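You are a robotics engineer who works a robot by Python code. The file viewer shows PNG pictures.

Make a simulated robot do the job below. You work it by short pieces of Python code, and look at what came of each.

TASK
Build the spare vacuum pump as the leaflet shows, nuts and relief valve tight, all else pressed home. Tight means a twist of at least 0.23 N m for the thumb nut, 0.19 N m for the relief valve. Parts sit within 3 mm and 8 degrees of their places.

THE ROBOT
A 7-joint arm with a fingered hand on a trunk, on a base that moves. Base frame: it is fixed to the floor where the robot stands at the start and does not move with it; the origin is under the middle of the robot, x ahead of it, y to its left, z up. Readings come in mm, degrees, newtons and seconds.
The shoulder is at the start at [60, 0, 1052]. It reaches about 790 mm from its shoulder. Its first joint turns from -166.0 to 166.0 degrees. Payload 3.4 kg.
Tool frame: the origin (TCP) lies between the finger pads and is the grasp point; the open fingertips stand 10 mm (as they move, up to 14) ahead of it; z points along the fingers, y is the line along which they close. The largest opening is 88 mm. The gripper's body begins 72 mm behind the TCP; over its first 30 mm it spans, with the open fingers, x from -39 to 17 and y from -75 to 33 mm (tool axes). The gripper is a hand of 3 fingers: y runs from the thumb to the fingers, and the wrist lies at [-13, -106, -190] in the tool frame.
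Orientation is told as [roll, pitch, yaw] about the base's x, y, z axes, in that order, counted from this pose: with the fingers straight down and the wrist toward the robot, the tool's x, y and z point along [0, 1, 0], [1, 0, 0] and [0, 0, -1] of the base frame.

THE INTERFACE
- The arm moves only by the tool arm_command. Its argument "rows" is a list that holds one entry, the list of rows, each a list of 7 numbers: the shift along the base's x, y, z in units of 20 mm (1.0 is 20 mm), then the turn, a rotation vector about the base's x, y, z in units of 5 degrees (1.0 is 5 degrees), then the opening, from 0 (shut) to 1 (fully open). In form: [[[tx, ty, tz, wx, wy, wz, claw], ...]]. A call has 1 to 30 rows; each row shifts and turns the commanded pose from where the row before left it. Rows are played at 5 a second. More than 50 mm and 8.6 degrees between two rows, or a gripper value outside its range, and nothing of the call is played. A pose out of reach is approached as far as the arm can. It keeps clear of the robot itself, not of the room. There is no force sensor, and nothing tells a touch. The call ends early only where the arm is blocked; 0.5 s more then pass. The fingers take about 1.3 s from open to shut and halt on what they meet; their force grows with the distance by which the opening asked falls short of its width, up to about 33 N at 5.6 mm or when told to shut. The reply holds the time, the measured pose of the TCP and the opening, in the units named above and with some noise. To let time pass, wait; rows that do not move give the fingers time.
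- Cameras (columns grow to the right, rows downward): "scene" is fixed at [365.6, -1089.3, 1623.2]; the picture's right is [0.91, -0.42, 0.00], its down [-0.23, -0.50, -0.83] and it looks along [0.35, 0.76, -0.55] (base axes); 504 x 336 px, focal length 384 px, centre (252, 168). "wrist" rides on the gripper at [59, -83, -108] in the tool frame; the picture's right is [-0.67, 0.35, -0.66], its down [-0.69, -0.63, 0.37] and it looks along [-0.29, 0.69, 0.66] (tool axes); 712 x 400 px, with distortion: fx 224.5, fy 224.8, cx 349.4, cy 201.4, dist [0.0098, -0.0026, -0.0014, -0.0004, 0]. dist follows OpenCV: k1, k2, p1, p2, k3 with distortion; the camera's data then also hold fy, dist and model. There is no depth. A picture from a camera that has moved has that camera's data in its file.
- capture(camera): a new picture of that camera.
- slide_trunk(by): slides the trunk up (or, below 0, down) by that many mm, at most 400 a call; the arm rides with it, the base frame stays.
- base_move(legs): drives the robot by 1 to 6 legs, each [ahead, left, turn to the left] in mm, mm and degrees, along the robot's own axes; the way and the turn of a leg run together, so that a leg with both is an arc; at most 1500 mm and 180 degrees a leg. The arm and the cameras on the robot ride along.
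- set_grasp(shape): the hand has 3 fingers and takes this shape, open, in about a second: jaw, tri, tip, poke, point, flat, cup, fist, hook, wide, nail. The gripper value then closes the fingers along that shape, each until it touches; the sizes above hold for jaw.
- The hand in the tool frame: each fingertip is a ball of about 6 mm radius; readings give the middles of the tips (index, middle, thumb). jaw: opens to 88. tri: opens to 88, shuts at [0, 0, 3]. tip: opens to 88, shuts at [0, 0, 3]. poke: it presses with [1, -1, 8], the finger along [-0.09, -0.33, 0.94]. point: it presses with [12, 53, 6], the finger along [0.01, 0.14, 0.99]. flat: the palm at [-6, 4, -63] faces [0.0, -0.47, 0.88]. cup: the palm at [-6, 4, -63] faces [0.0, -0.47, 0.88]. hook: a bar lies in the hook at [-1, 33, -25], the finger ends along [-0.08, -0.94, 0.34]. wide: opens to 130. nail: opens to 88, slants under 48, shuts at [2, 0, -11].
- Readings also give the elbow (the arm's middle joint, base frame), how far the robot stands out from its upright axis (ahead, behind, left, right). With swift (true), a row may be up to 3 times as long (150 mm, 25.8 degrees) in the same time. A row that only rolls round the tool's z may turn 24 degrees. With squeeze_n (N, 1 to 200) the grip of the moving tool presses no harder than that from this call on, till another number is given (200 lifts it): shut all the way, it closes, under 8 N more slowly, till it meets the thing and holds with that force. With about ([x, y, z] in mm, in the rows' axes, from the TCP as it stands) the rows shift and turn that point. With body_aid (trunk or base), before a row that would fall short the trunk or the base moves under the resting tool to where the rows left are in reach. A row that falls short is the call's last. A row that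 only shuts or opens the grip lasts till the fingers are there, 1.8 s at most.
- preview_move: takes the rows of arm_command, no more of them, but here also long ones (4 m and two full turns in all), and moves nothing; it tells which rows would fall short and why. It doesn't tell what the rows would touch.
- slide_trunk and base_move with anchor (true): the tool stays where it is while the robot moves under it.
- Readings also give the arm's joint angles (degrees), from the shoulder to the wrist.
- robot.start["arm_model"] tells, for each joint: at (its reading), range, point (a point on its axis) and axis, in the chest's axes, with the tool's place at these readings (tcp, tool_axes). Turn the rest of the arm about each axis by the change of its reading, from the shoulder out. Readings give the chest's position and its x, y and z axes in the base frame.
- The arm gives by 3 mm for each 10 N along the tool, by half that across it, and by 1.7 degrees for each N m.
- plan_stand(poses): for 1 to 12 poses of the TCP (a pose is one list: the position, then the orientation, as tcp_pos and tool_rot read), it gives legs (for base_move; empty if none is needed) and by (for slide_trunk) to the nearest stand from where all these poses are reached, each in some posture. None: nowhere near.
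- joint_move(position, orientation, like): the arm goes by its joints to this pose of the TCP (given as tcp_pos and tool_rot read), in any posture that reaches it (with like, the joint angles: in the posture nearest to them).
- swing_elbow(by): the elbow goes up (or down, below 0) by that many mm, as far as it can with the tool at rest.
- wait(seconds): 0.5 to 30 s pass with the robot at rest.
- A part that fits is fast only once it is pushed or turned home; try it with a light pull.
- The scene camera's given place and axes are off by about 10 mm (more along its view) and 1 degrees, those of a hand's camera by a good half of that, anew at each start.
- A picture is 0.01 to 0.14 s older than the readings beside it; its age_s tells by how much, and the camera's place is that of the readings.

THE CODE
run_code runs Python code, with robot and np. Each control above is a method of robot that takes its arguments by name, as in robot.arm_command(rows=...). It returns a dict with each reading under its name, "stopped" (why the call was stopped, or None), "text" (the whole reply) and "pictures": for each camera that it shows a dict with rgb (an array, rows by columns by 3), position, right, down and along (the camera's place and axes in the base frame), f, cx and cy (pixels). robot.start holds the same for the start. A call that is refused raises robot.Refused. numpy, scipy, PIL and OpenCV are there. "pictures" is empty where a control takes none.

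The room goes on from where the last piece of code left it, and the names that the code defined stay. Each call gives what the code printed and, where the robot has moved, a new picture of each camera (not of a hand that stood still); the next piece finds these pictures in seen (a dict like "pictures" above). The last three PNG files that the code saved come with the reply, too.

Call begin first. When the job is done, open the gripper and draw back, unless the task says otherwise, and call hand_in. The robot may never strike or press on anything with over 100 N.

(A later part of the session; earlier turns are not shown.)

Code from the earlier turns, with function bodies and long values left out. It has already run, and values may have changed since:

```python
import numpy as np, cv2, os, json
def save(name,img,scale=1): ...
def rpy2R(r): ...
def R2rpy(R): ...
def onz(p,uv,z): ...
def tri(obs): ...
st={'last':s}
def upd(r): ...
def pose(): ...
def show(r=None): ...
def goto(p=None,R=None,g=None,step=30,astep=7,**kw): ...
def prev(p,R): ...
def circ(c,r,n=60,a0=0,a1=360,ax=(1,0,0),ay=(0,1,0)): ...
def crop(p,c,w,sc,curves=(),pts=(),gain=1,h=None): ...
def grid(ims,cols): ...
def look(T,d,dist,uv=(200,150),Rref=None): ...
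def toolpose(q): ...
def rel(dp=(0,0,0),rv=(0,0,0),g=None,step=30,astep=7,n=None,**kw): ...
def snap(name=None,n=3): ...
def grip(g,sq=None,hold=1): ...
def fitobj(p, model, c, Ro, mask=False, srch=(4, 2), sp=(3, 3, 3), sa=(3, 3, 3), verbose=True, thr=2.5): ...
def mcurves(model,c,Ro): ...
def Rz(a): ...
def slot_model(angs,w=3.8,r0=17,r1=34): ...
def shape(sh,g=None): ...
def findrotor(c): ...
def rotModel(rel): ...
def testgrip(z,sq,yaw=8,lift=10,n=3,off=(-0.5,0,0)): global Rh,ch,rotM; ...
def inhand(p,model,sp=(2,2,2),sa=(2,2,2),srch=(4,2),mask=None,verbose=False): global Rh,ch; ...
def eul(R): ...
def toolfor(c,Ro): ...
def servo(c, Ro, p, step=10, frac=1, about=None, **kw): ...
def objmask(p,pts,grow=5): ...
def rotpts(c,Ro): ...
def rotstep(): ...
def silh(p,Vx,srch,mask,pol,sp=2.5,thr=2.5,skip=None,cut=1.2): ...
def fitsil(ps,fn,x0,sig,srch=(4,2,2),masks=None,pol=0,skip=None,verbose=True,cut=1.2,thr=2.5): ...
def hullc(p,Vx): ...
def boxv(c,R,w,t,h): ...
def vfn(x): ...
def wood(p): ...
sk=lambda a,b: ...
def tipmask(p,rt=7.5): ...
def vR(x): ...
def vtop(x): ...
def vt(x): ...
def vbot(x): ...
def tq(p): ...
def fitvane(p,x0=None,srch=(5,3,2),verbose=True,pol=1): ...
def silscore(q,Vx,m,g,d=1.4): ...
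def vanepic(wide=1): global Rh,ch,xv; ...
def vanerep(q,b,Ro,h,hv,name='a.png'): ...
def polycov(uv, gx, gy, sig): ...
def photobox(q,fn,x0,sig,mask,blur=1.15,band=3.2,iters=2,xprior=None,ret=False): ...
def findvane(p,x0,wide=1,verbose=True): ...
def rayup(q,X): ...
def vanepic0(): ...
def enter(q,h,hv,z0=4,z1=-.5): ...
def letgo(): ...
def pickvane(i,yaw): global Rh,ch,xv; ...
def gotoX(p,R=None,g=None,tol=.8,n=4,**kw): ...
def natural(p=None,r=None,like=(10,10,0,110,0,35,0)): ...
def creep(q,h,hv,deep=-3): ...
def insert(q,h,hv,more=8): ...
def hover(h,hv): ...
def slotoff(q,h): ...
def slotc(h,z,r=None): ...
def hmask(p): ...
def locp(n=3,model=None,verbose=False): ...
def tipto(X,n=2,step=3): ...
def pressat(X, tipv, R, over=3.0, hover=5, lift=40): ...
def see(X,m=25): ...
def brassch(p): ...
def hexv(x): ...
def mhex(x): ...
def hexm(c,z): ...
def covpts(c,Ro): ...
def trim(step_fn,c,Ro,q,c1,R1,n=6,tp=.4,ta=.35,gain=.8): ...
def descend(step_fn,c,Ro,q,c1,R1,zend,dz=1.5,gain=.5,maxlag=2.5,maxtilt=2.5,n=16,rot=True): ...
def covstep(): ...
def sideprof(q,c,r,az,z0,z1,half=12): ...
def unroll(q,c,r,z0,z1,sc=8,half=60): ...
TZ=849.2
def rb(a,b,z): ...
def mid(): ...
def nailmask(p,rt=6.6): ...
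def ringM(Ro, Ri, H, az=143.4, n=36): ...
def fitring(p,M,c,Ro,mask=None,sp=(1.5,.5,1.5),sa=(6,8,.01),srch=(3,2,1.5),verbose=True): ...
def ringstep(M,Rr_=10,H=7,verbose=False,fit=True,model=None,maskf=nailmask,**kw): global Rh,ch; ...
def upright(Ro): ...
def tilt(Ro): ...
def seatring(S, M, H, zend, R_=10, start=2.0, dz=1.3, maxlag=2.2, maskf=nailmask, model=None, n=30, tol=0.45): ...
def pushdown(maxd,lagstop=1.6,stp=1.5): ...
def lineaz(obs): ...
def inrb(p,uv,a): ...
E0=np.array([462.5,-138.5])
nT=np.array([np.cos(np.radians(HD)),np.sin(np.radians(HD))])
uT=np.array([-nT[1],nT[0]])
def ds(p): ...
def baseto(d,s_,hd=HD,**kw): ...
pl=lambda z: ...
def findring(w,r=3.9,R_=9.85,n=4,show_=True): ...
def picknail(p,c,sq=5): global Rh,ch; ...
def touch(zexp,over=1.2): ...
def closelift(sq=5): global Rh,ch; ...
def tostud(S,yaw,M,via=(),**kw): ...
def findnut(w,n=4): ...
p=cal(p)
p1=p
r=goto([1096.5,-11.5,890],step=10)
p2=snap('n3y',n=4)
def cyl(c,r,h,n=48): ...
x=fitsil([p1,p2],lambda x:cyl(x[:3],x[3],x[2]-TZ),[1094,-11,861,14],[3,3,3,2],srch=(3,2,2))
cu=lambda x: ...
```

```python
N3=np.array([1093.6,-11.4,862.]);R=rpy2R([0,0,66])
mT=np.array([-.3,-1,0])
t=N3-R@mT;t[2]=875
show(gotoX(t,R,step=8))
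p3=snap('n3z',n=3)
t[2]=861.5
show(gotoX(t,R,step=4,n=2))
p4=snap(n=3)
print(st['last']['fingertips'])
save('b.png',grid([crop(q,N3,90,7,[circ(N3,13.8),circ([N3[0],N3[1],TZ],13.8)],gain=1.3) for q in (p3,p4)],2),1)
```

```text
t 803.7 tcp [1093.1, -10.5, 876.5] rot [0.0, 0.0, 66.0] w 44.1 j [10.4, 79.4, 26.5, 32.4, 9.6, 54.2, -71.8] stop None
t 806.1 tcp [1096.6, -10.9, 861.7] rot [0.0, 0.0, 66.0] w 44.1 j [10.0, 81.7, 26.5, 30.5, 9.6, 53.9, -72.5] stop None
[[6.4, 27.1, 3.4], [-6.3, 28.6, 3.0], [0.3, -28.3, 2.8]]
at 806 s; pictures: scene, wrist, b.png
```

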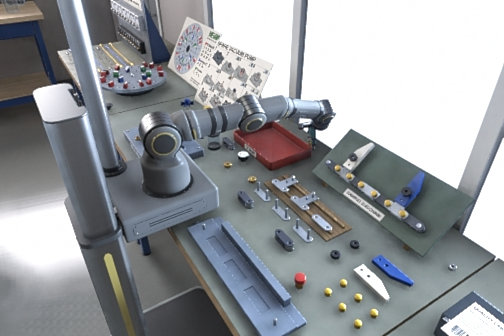

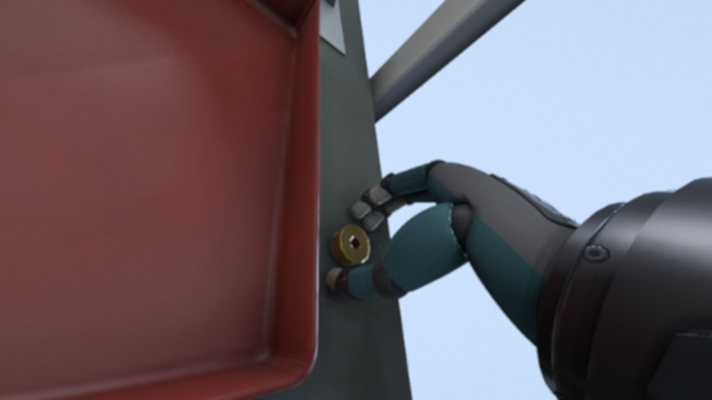

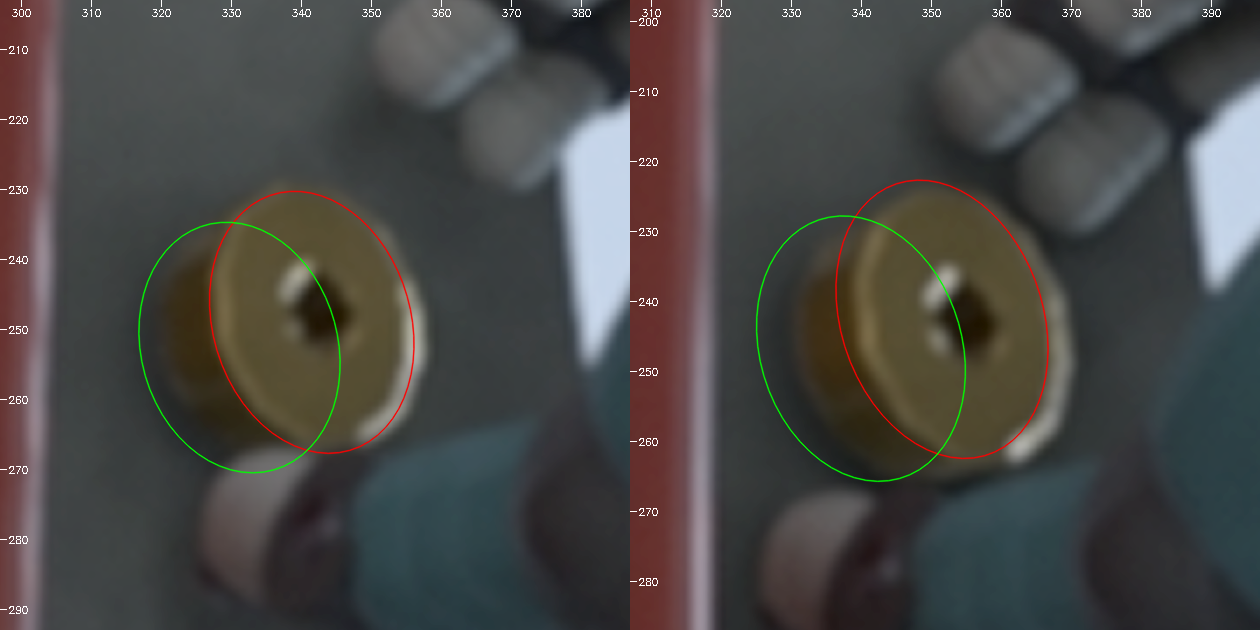

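```python
p4=snap(n=4);show()
print(tri([(p1,(304.6,258.6)),(p2,(327.3,251)),(p3,(342.3,247.3)),(p4,(354.3,242.8))]))
q=tq(p4)
for z in (-3,-1,1,3):print(z,onz(q,(354.3,242.8),z))
print(toolpose(p4)[0],toolpose(p3)[0])
save('b.png',crop(p4,(355,245),90,7,gain=1.3),1)
```

```text
t 806.1 tcp [1096.6, -10.9, 861.7] rot [0.0, 0.0, 66.0] w 44.1 j [10.0, 81.7, 26.5, 30.5, 9.6, 53.9, -72.5] stop None
(array([1091.53,  -12.62,  865.66]), [0.1, 0.2, 0.8, 1.0])
-3 [ 2.13 -2.98 -3.  ]
-1 [ 0.93 -1.39 -1.  ]
1 [-0.26  0.2   1.  ]
3 [-1.45  1.79  3.  ]
[1096.4   -10.9   861.56] [1093.38  -10.42  876.31]
at 806 s; pictures: b.png
```

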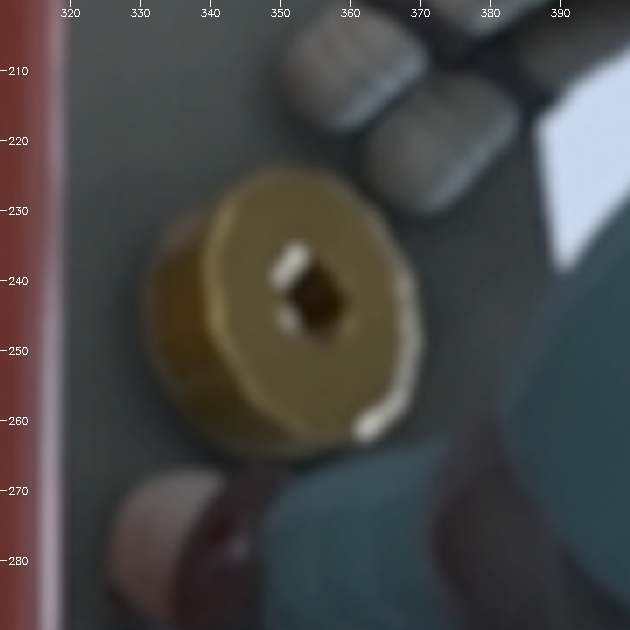

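```python
grip(0,7,hold=1);p5=snap(n=3)
grip(0,12,hold=1)
show(rel([0,0,30],step=8));upd(robot.wait(seconds=.5));p6=snap(n=4);print(st['last']['fingertips'],st['last']['grip_width'])
save('b.png',grid([crop(q,(355,245),90,7,gain=1.3) for q in (p5,p6)],2),1)
```

```text
grip 19.8 [[6.3, 15.6, 3.3], [-7.3, 13.9, 2.7], [-0.3, -17.8, 2.2]] [1096.6, -10.9, 861.7]
grip 18.5 [[8.6, 14.4, 4.0], [-7.5, 14.0, 2.9], [0.4, -16.8, 2.2]] [1096.6, -10.9, 861.8]
t 809.7 tcp [1095.5, -11.3, 891.2] rot [0.0, 0.0, 66.0] w 18.4 j [10.5, 77.3, 26.4, 33.1, 9.5, 55.1, -70.8] stop None
[[6.4, 15.0, 4.7], [-8.3, 13.5, 2.6], [0.4, -16.8, 2.2]] 18.4
at 810 s; pictures: scene, wrist, b.png
```

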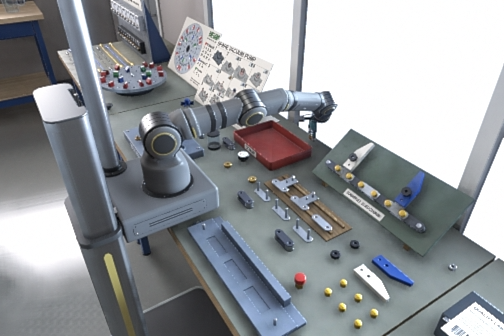

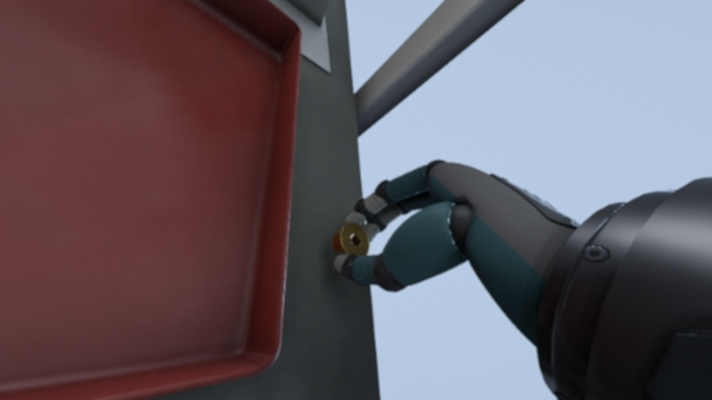

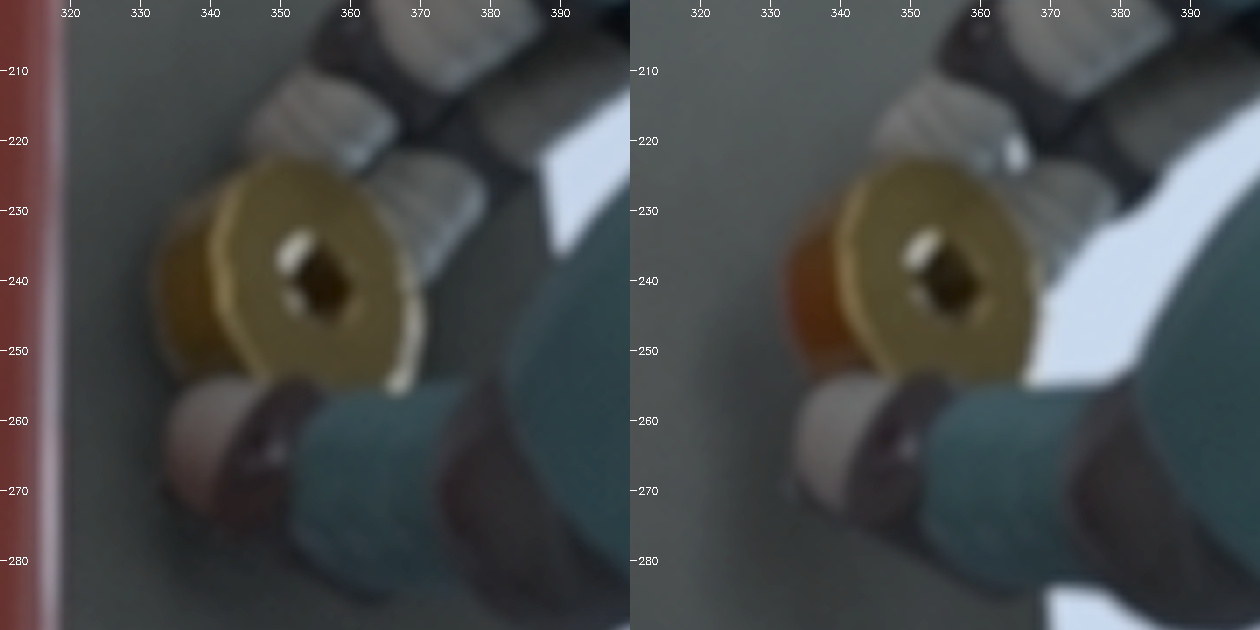

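```python
show(goto([1085,-12,965],step=20))
print(prev([760,-40,965],[0,0,50]))
show(goto([760,-40,965],[0,0,50],step=30))
p=snap(n=3); print(st['last']['fingertips'])
save('a.png',p['rgb'],2)
```

```text
t 811.5 tcp [1082.9, -11.4, 965.5] rot [0.0, 0.0, 66.0] w 18.4 j [13.2, 64.4, 27.0, 43.9, 10.0, 56.6, -67.4] stop None
would fall short: row 9 (row 9: joint 4 at its end (1 is at the shoulder); short by 24.0 mm and 1.0 degrees; the last pose is in reach with the trunk moved by -100.0 mm; with body_aid the robot looks for a place from which the rows are in reach)
fingertips at the last pose, as now bent (base frame): [[765.0, -25.0, 961.0], [776.0, -36.0, 962.0], [750.0, -54.0, 963.0]]
t 815.0 tcp [783.4, -36.7, 968.9] rot [0.1, 0.2, 51.7] w 18.9 j [72.3, -17.8, 71.1, 146.5, 82.3, 40.6, -109.4] stop None
[[7.5, 15.4, 2.9], [-7.0, 12.8, 3.2], [0.4, -16.8, 2.2]]
at 815 s; pictures: scene, wrist, a.png
```

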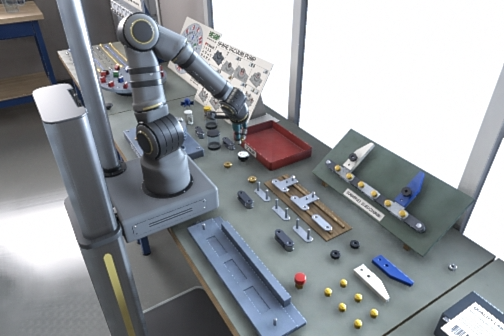

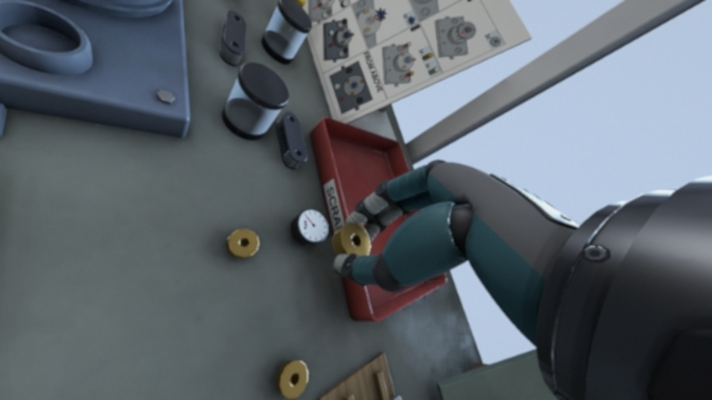

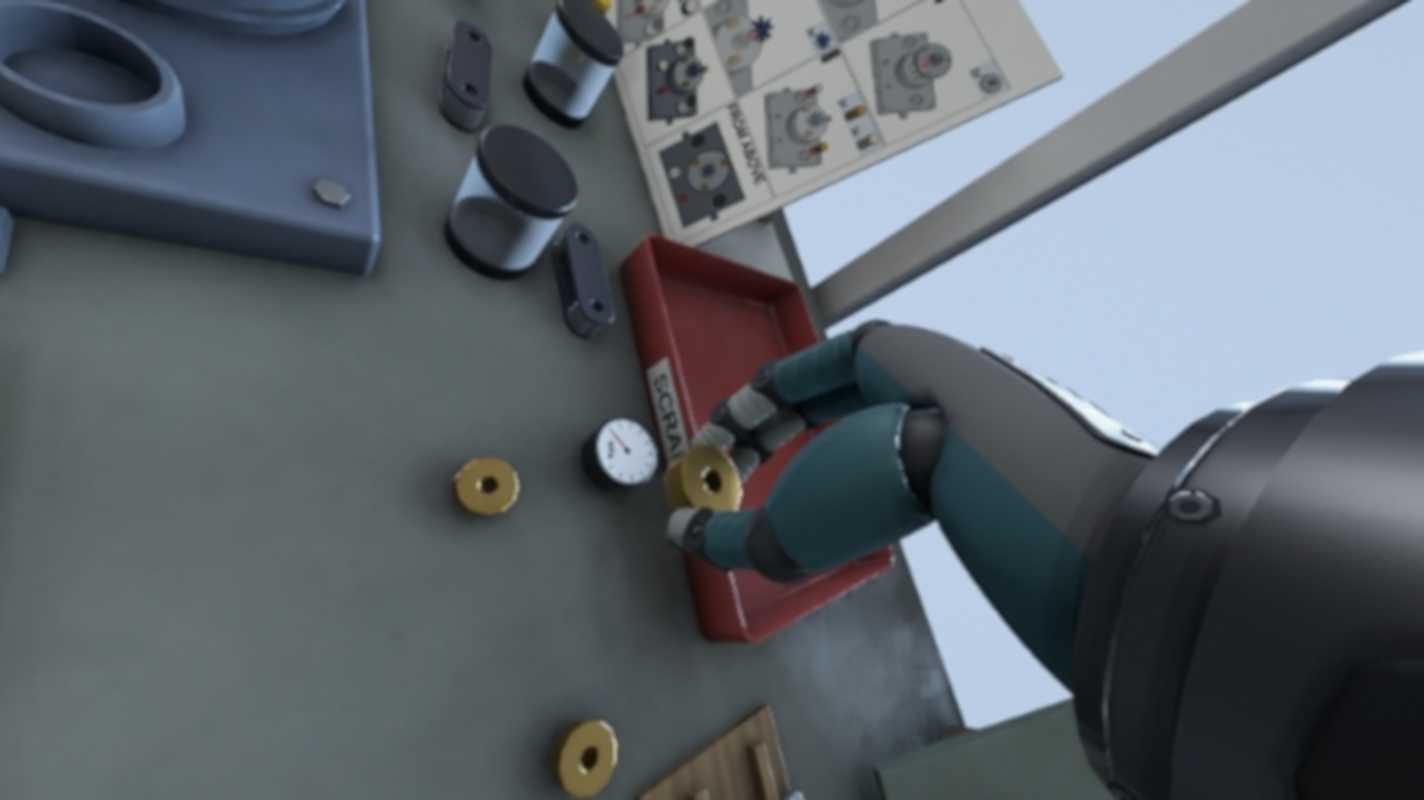

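```python
baseto(-300,-31)
show();print(st['last']['fingertips'])
print(prev([620,-20,940],[0,0,30]))
p=snap(n=3)
save('a.png',p['rgb'],2)
```

```text
base [173.2, -206.6, 7.9] d,s [-295.69  -30.01] t 817.2 stop None chest 1115.4
t 817.2 tcp [511.9, -73.8, 967.6] rot [0.1, 0.2, 51.7] w 18.9 j [72.6, -17.5, 71.3, 146.5, 82.2, 40.3, -109.7] stop None
[[7.5, 15.4, 2.9], [-7.0, 12.8, 3.2], [0.4, -16.8, 2.2]]
every row is in reach
fingertips at the last pose, as now bent (base frame): [[630.0, -7.0, 937.0], [635.0, -20.0, 937.0], [605.0, -29.0, 938.0]]
at 817 s; pictures: scene, wrist, a.png
```

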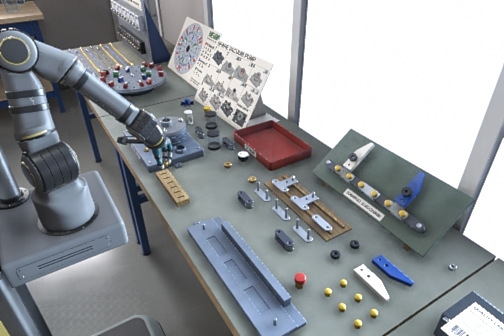

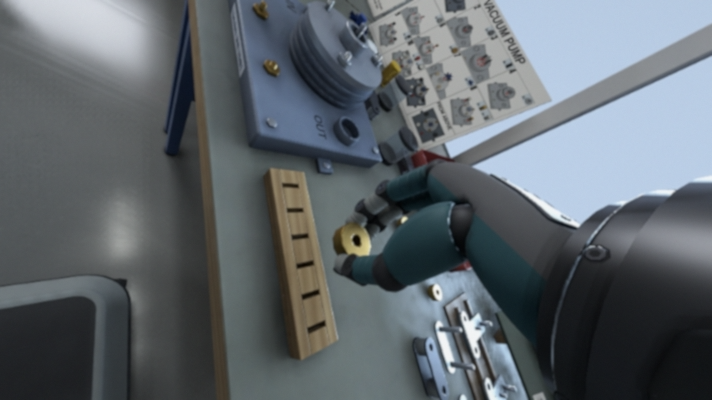

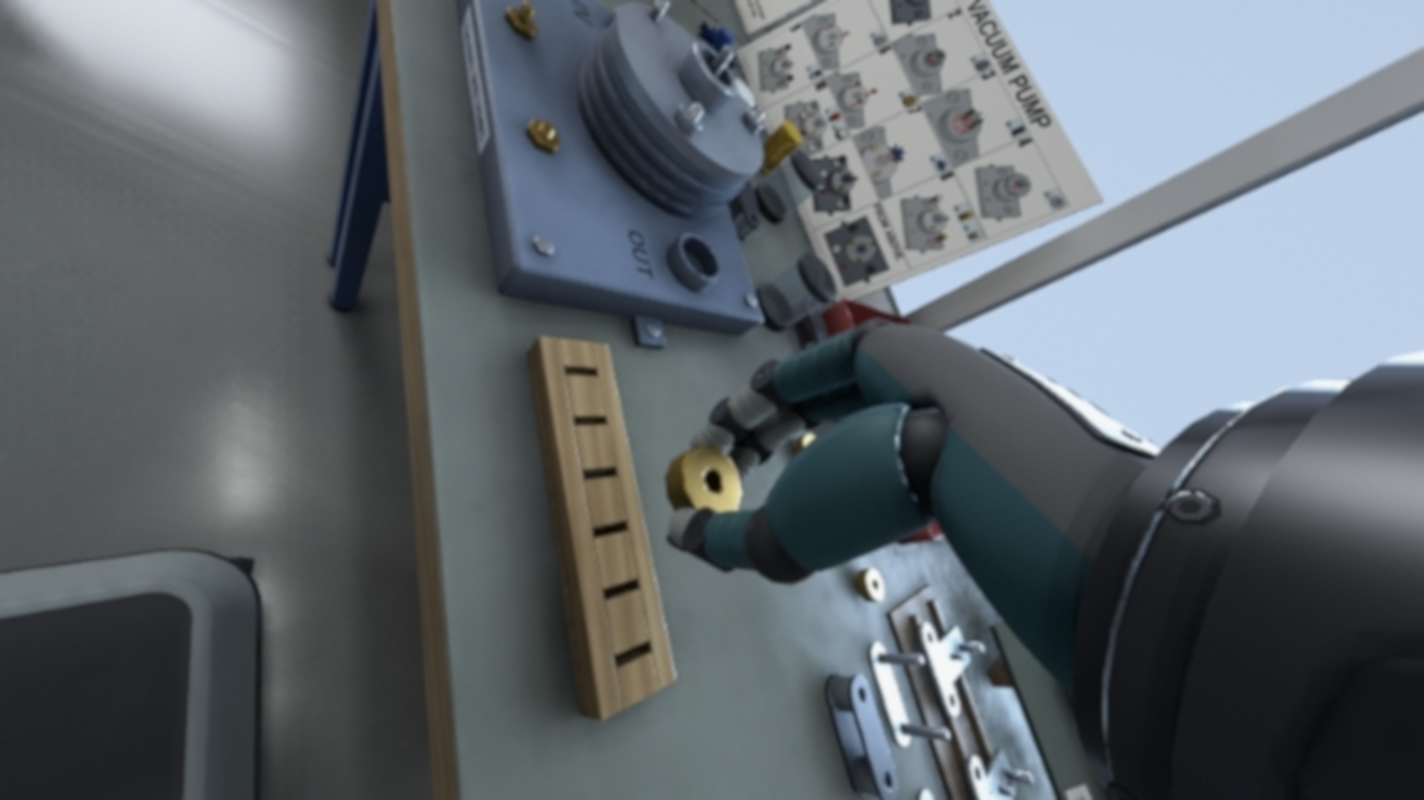

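```python
print(prev([660,-20,900],[0,0,40]))
show(goto([660,-20,940],[0,0,40],step=25))
show(gotoX([660,-20,872],[0,0,40],step=15))
pa=snap(n=3)
show(rel([0,0,862.3-pose()[0][2]],step=2));show(rel())
pb=snap(n=3)
save('b.png',grid([crop(q,(355,245),90,7,gain=1.3) for q in (pa,pb)],2),1)
```

```text
every row is in reach
fingertips at the last pose, as now bent (base frame): [[667.0, -5.0, 897.0], [675.0, -17.0, 897.0], [647.0, -31.0, 898.0]]
t 819.8 tcp [659.0, -21.7, 941.2] rot [0.1, 0.0, 39.9] w 19.0 j [121.5, -41.0, 120.5, 113.8, 94.7, 42.2, -92.1] stop None
t 822.1 tcp [660.2, -20.0, 872.1] rot [0.1, 0.2, 39.9] w 19.0 j [125.8, -52.7, 126.6, 112.6, 111.2, 44.1, -103.1] stop None
t 823.4 tcp [660.1, -19.6, 862.8] rot [0.1, 0.2, 39.9] w 19.0 j [126.4, -54.2, 127.4, 112.1, 113.0, 44.4, -104.2] stop None
t 823.7 tcp [660.3, -20.1, 862.4] rot [0.1, 0.2, 40.0] w 19.0 j [126.5, -54.3, 127.4, 112.1, 113.1, 44.4, -104.3] stop None
at 824 s; pictures: scene, wrist, b.png
```

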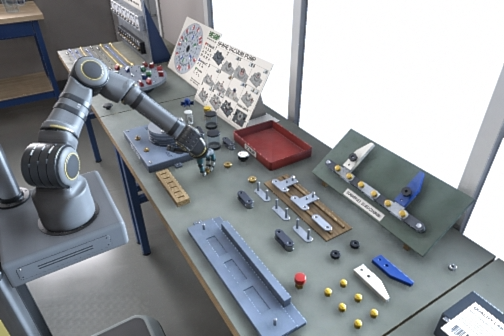

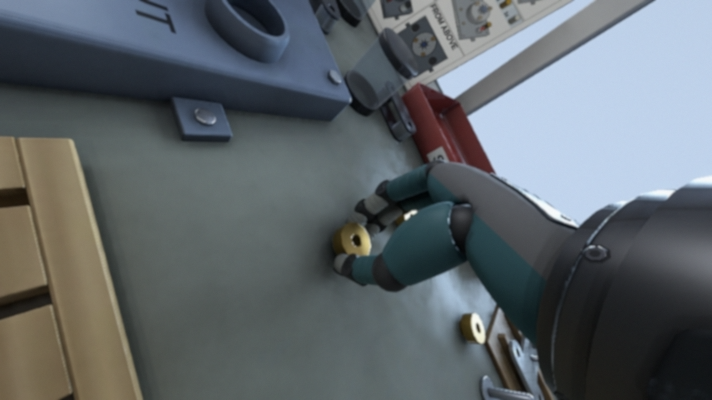

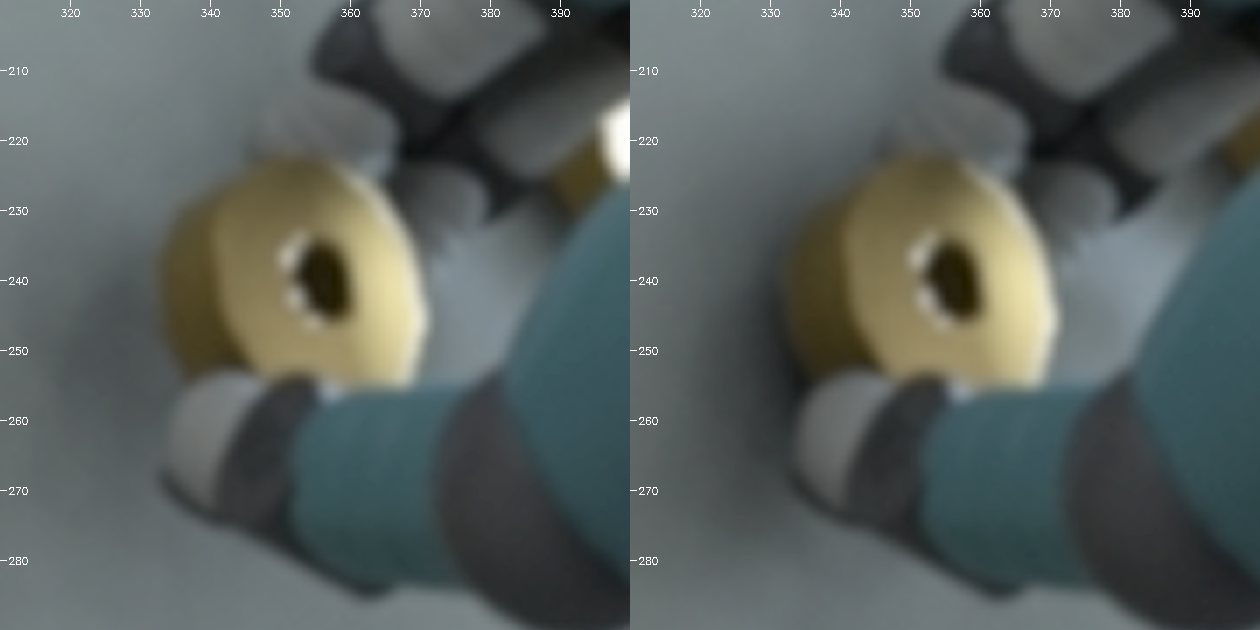

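```python
z=pose()[0][2]
for i in range(5):
    r=rel([0,0,-1]);r=rel();z-=1;print(r['tcp_pos'],'lag %.1f'%(r['tcp_pos'][2]-z))
    if r['tcp_pos'][2]-z>1.2:break
pb=snap(n=3)
grip(.5,hold=1);pc=snap(n=3)
show(rel([0,0,40],step=10));pd=snap('n3s',n=4)
save('b.png',grid([crop(q,(350,245),90,6,gain=1.3) for q in (pb,pc)]+[crop(pd,np.array([660,-20,860.]),90,6,gain=1.3)],3),1)
```

```text
[658.8, -20.7, 862.8] lag 1.4
grip 43.4 [[7.1, 28.4, 3.3], [-6.5, 27.9, 3.2], [0.2, -28.6, 2.9]] [658.8, -20.6, 863.0]
t 827.5 tcp [660.3, -18.6, 902.5] rot [0.2, 0.2, 39.9] w 43.4 j [123.1, -48.8, 122.7, 113.3, 105.0, 44.3, -98.1] stop None
at 828 s; pictures: scene, wrist, b.png
```

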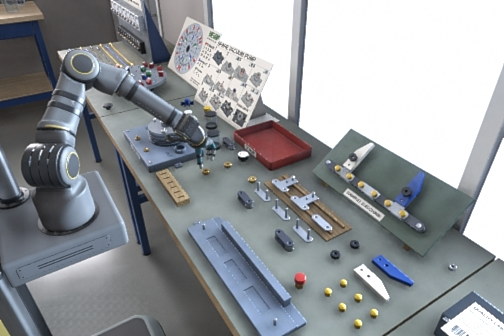

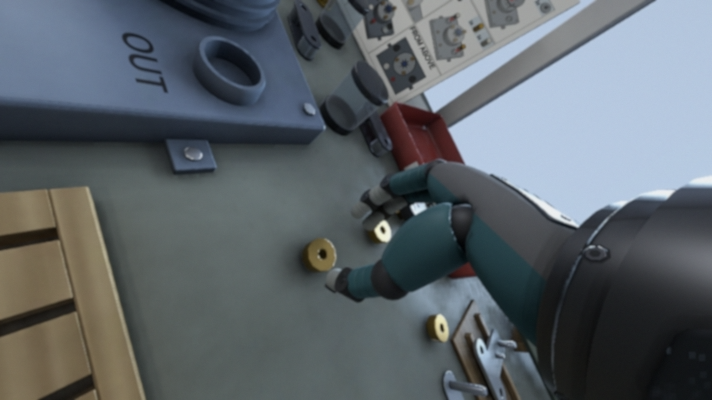

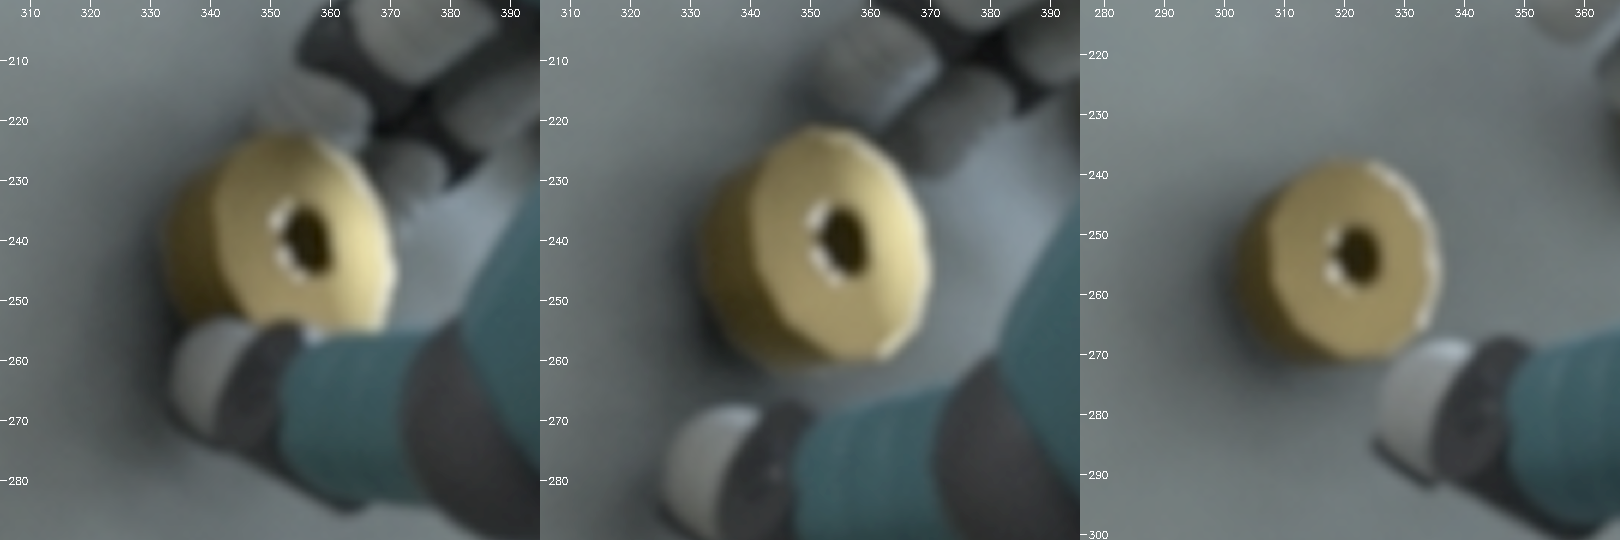

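```python
print(tri([(pc,(354.8,240.3)),(pd,(321.5,253.7))]))
show(rel([0,0,60],step=20))
natural([640,-20,980],[0,0,30])
pt,R=look([660,-20,856],[.80,.3,-.5],150,uv=(250,200),Rref=[0,0,30]);print(pt,R2rpy(R));print(prev(pt,R))
pt2,R2=look([660,-20,856],[0.05,0,-1],175,uv=(230,240),Rref=[0,0,30]);print(pt2,R2rpy(R2));print(prev(pt2,R2))
```

```text
(array([658.88, -18.88, 863.51]), [0.4, 0.4])
t 828.7 tcp [660.6, -22.2, 962.2] rot [0.2, 0.2, 39.9] w 43.4 j [118.0, -40.7, 115.3, 113.1, 91.0, 44.6, -87.6] stop None
t 832.0 tcp [639.0, -20.3, 981.0] rot [-0.2, -0.1, 30.1] w 43.4 j [5.0, 14.9, 18.1, 119.6, 12.3, 9.9, -22.8] stop None
[691.14 -78.61 887.72] [ -7.19 -30.16  27.09]
every row is in reach
fingertips at the last pose, as now bent (base frame): [[712.0, -61.0, 898.0], [718.0, -73.0, 899.0], [671.0, -89.0, 870.0]]
[728.91 -50.99 895.38] [ 1.05 17.33 29.77]
every row is in reach
fingertips at the last pose, as now bent (base frame): [[749.0, -32.0, 883.0], [756.0, -44.0, 883.0], [705.0, -65.0, 900.0]]
at 832 s; pictures: scene, wrist
```

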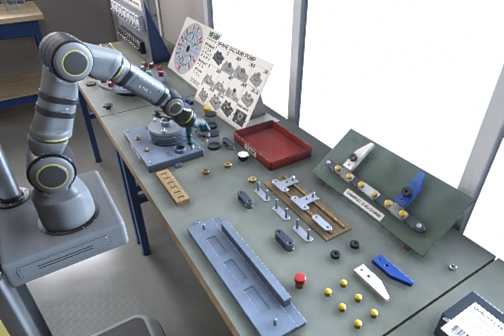

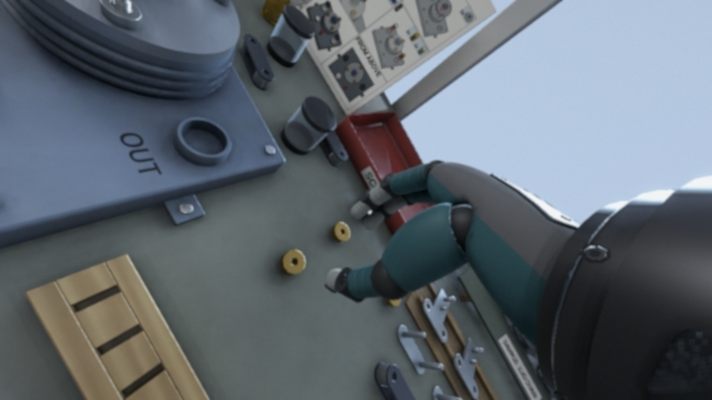

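```python
show(goto(pt+[-25,-10,25],R,step=25))
pe=snap('n3side',n=5)
save('b.png',grid([crop(pe,np.array([659,-19,857.]),60,10,gain=1.5),crop(pe,np.array([743,-13,857.]),60,10,gain=1.5)],2),1)
print(pe['position'])
```

```text
t 834.5 tcp [666.9, -87.3, 910.8] rot [-7.1, -30.0, 27.2] w 43.4 j [45.1, 43.9, 43.6, 135.2, -11.2, -49.1, -35.0] stop None
[514.75 -74.48 955.22]
at 835 s; pictures: scene, wrist, b.png
```

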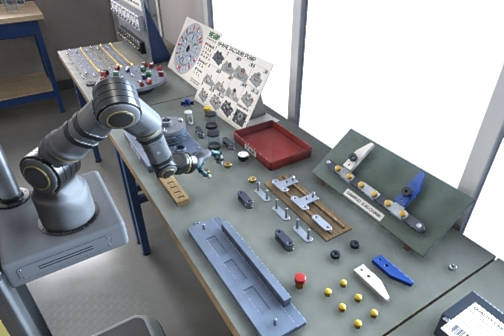

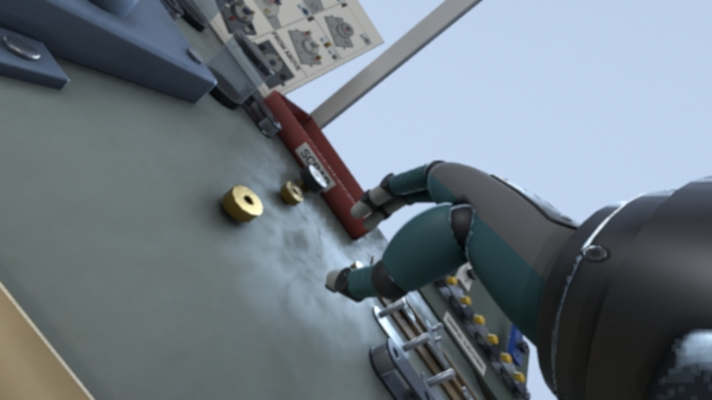

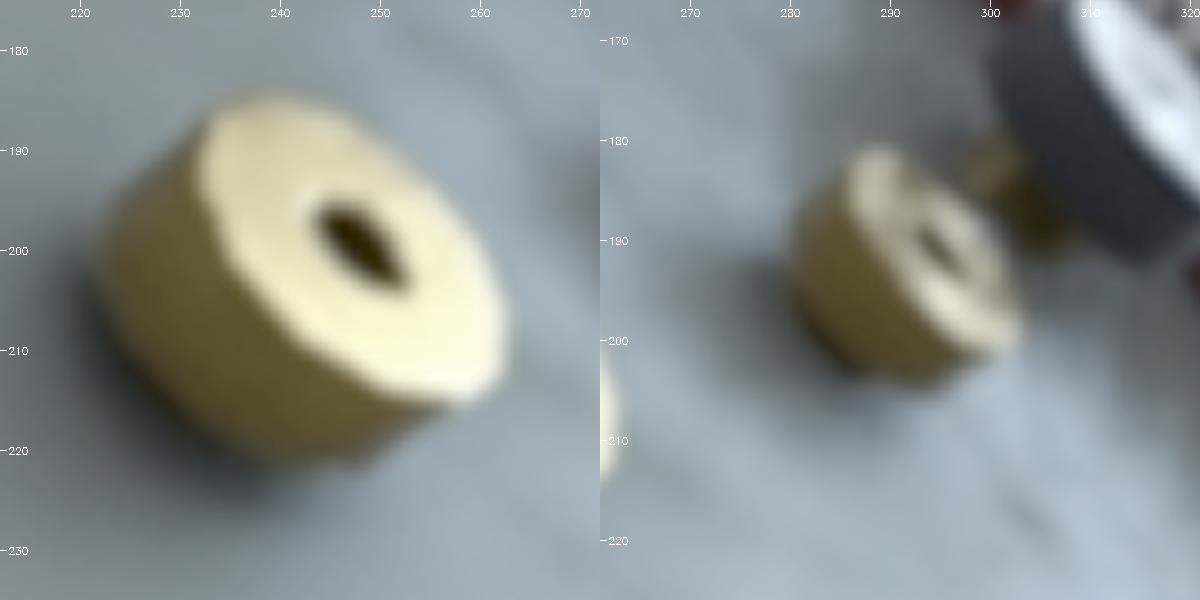

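```python
X,e=tri([(pc,(354.8,240.3)),(pd,(321.5,253.7)),(pe,(247.9,199.6))]);print(X,e)
cu=lambda X,r,h:[circ(X,r),circ(X-[0,0,h],r),circ(X,4),circ([X[0],X[1],TZ],8)]
save('b.png',grid([crop(q,X,60,10,cu(X,13.4,11),gain=1.5) for q in (pc,pd,pe)],3),1)
```

```text
[659.03 -18.87 863.32] [0.5, 0.4, 0.0]
at 835 s; pictures: b.png
```

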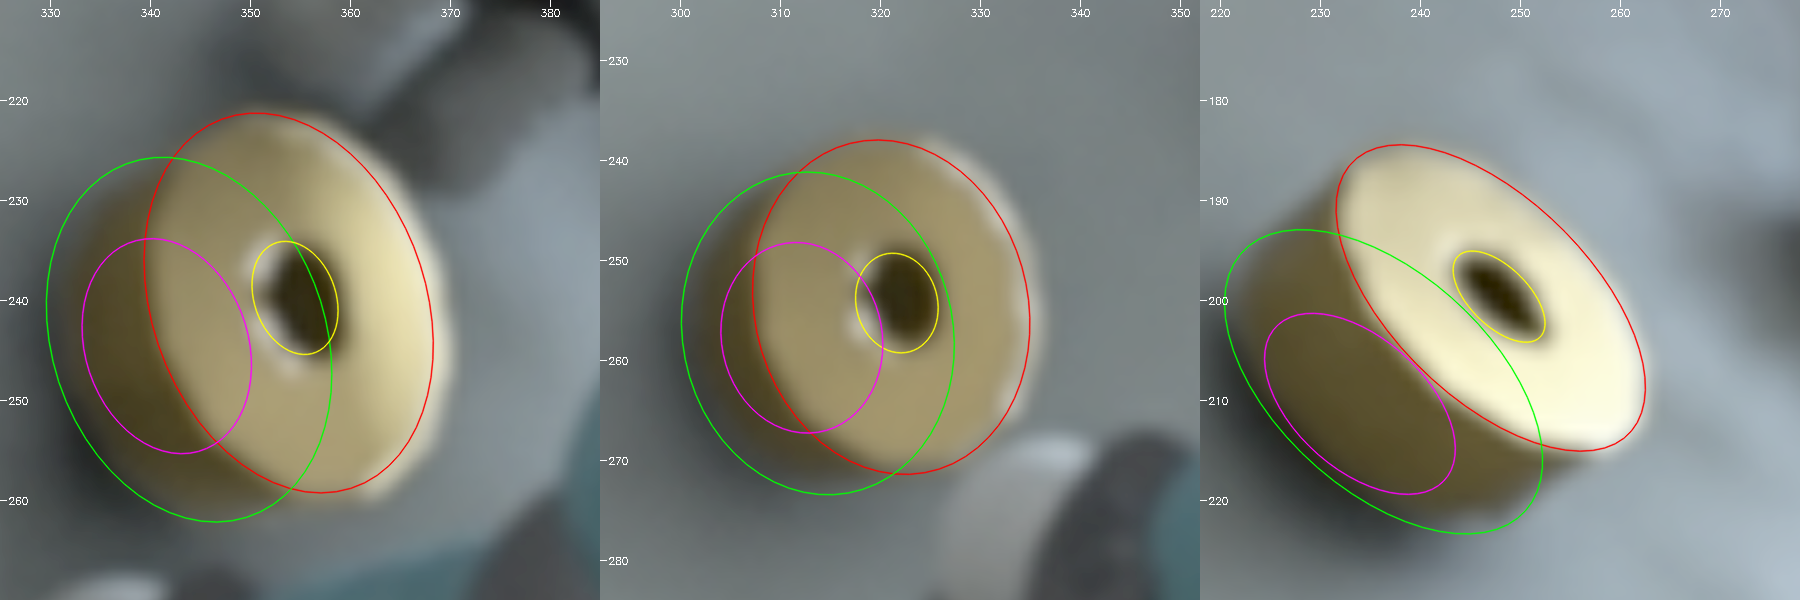

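```python
NR,NH=13.2,10.;N3=np.array([659.0,-18.9,863.3])
show(goto([620,-40,1020],[0,0,20],step=30))
natural([600,-130,1080],[0,0,8])
baseto(-330,-560)
P=pose()[0]
pt,R=look([480,-800,100],[.15,-.1,-1],1,uv=(200,200),Rref=[0,0,8]);print(R2rpy(R))
p=snap('w3a',n=3);save('a.png',p['rgb'],2)
```

```text
t 837.0 tcp [619.8, -41.0, 1020.0] rot [0.1, -0.2, 19.9] w 43.4 j [-7.1, 3.3, 5.7, 124.7, -1.9, 14.8, 2.2] stop None
t 838.3 tcp [598.9, -130.1, 1079.6] rot [0.0, 0.1, 7.8] w 43.4 j [-1.2, -12.4, 0.3, 128.9, -1.6, 26.6, 2.6] stop None
base [203.8, -741.1, 7.0] d,s [-334.65 -563.97] t 841.5 stop None chest 1116.2
[-14.9   14.14   2.43]
at 842 s; pictures: scene, wrist, a.png
```

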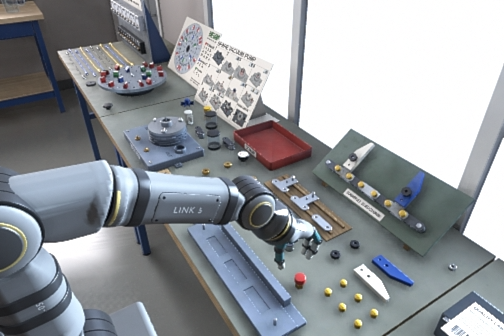

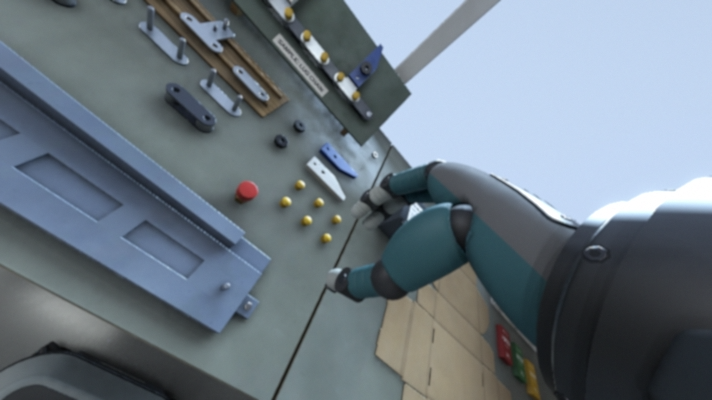

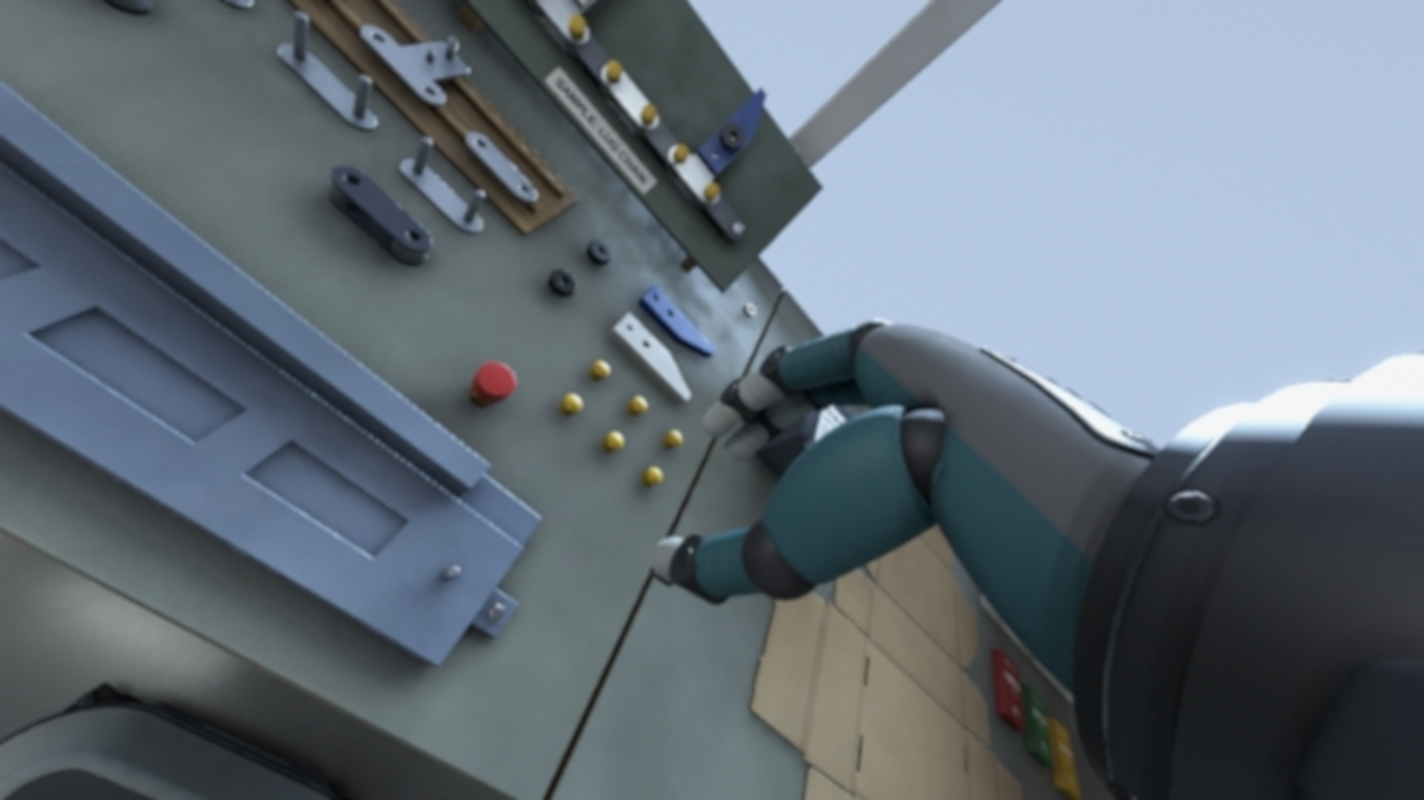

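```python
for nm,u,z in [('washer',(375,155),856),('board corner',(362,144),865),('edge1',(391,146),TZ),('edge2',(273,399),TZ),('jig fr',(219,333),862),('jig br',(270,258),862),('valve',(246.5,191),877),('blue tip',(356,177),853)]:
    X=onz(p,u,z);print(nm,X,ds(X))
T=np.r_[E0+80*nT-760*uT,300.]
P=np.r_[E0-60*nT-800*uT,1060.]
print(prev(P,[0,15,-20]))
show(goto(P,[0,15,-20],step=30))
p=snap('w3b',n=3);save('a.png',p['rgb'],2);print(p['position'],ds(p['position']))
```

```text
washer [1095.79 -689.64  856.  ] [ 556.48 -628.6 ]
board corner [1061.62 -640.87  865.  ] [ 528.92 -575.81]
edge1 [1221.6  -712.31  849.2 ] [ 678.29 -667.39]
edge2 [ 556.29 -797.6   849.2 ] [   7.54 -665.7 ]
jig fr [ 569.72 -686.36  862.  ] [  35.28 -557.14]
jig br [ 673.06 -669.84  862.  ] [ 139.89 -554.15]
valve [ 711.74 -573.84  877.  ] [ 190.69 -463.98]
blue tip [ 967.28 -690.26  853.  ] [ 428.98 -612.55]
every row is in reach
fingertips at the last pose, as now bent (base frame): [[535.0, -943.0, 1051.0], [530.0, -956.0, 1051.0], [481.0, -931.0, 1066.0]]
t 845.0 tcp [506.6, -939.2, 1061.6] rot [0.0, 14.9, -19.8] w 43.4 j [14.6, -13.9, -34.4, 127.2, 0.8, 43.9, -23.2] stop None
[ 474.9  -855.87 1193.64] [ -80.72 -712.92]
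at 845 s; pictures: scene, wrist, a.png
```

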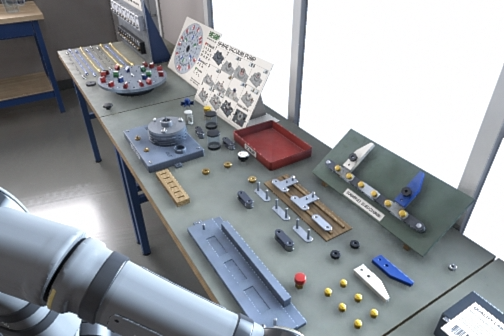

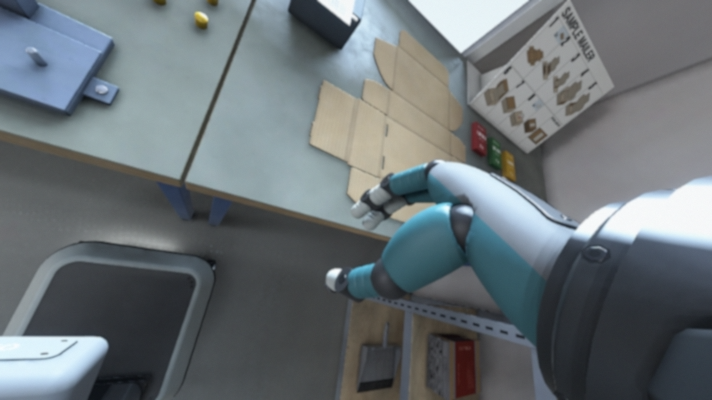

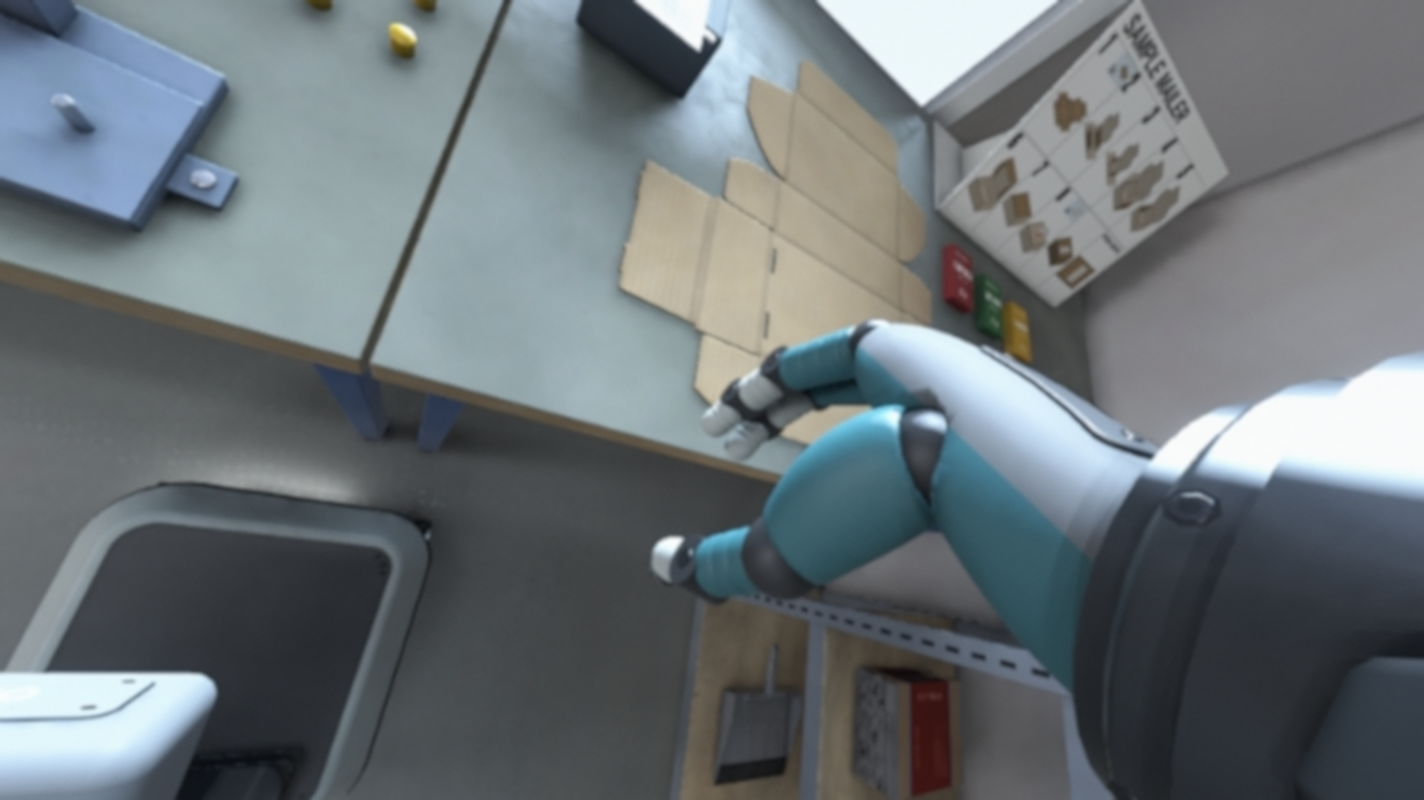

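```python
for nm,u,z in [('leg1',(182.5,219.5),0),('leg1b',(192,219),0),('leg2',(209.5,224),0),('leg2b',(219,225),0),('base fl',(90,241),250),('base fr',(200,257),250),('base fl',(90,241),300),('base fr',(200,257),300)]:
    X=onz(p,u,z);print(nm,X,ds(X))
print({k:v for k,v in st['last'].items() if 'stand' in k or 'ahead' in k})
W3=np.array([1095.8,-689.6,856.2])
r=robot.plan_stand(poses=[[1095.8,-689.6,845.,0,0,8]]);print(r['text'])
```

```text
leg1 [ 578.   -734.96    0.  ] [  37.19 -606.4 ]
leg1b [ 592.05 -764.94    0.  ] [  47.23 -637.95]
leg2 [ 594.82 -834.03    0.  ] [  41.02 -706.82]
leg2b [ 603.63 -870.38    0.  ] [  45.04 -744.  ]
base fl [ 424.33 -590.32  250.  ] [ -96.43 -443.06]
base fr [ 456.54 -858.    250.  ] [ -99.2  -712.65]
base fl [ 427.01 -604.39  300.  ] [ -95.6  -457.36]
base fr [ 457.51 -857.89  300.  ] [ -98.22 -712.67]
{'stands out': [335.0, 271.0, 278.0, 282.0]}
legs: [[375.0, -450.0, 0.0]]
by: 0.0
at 845 s; pictures: scene, wrist
```

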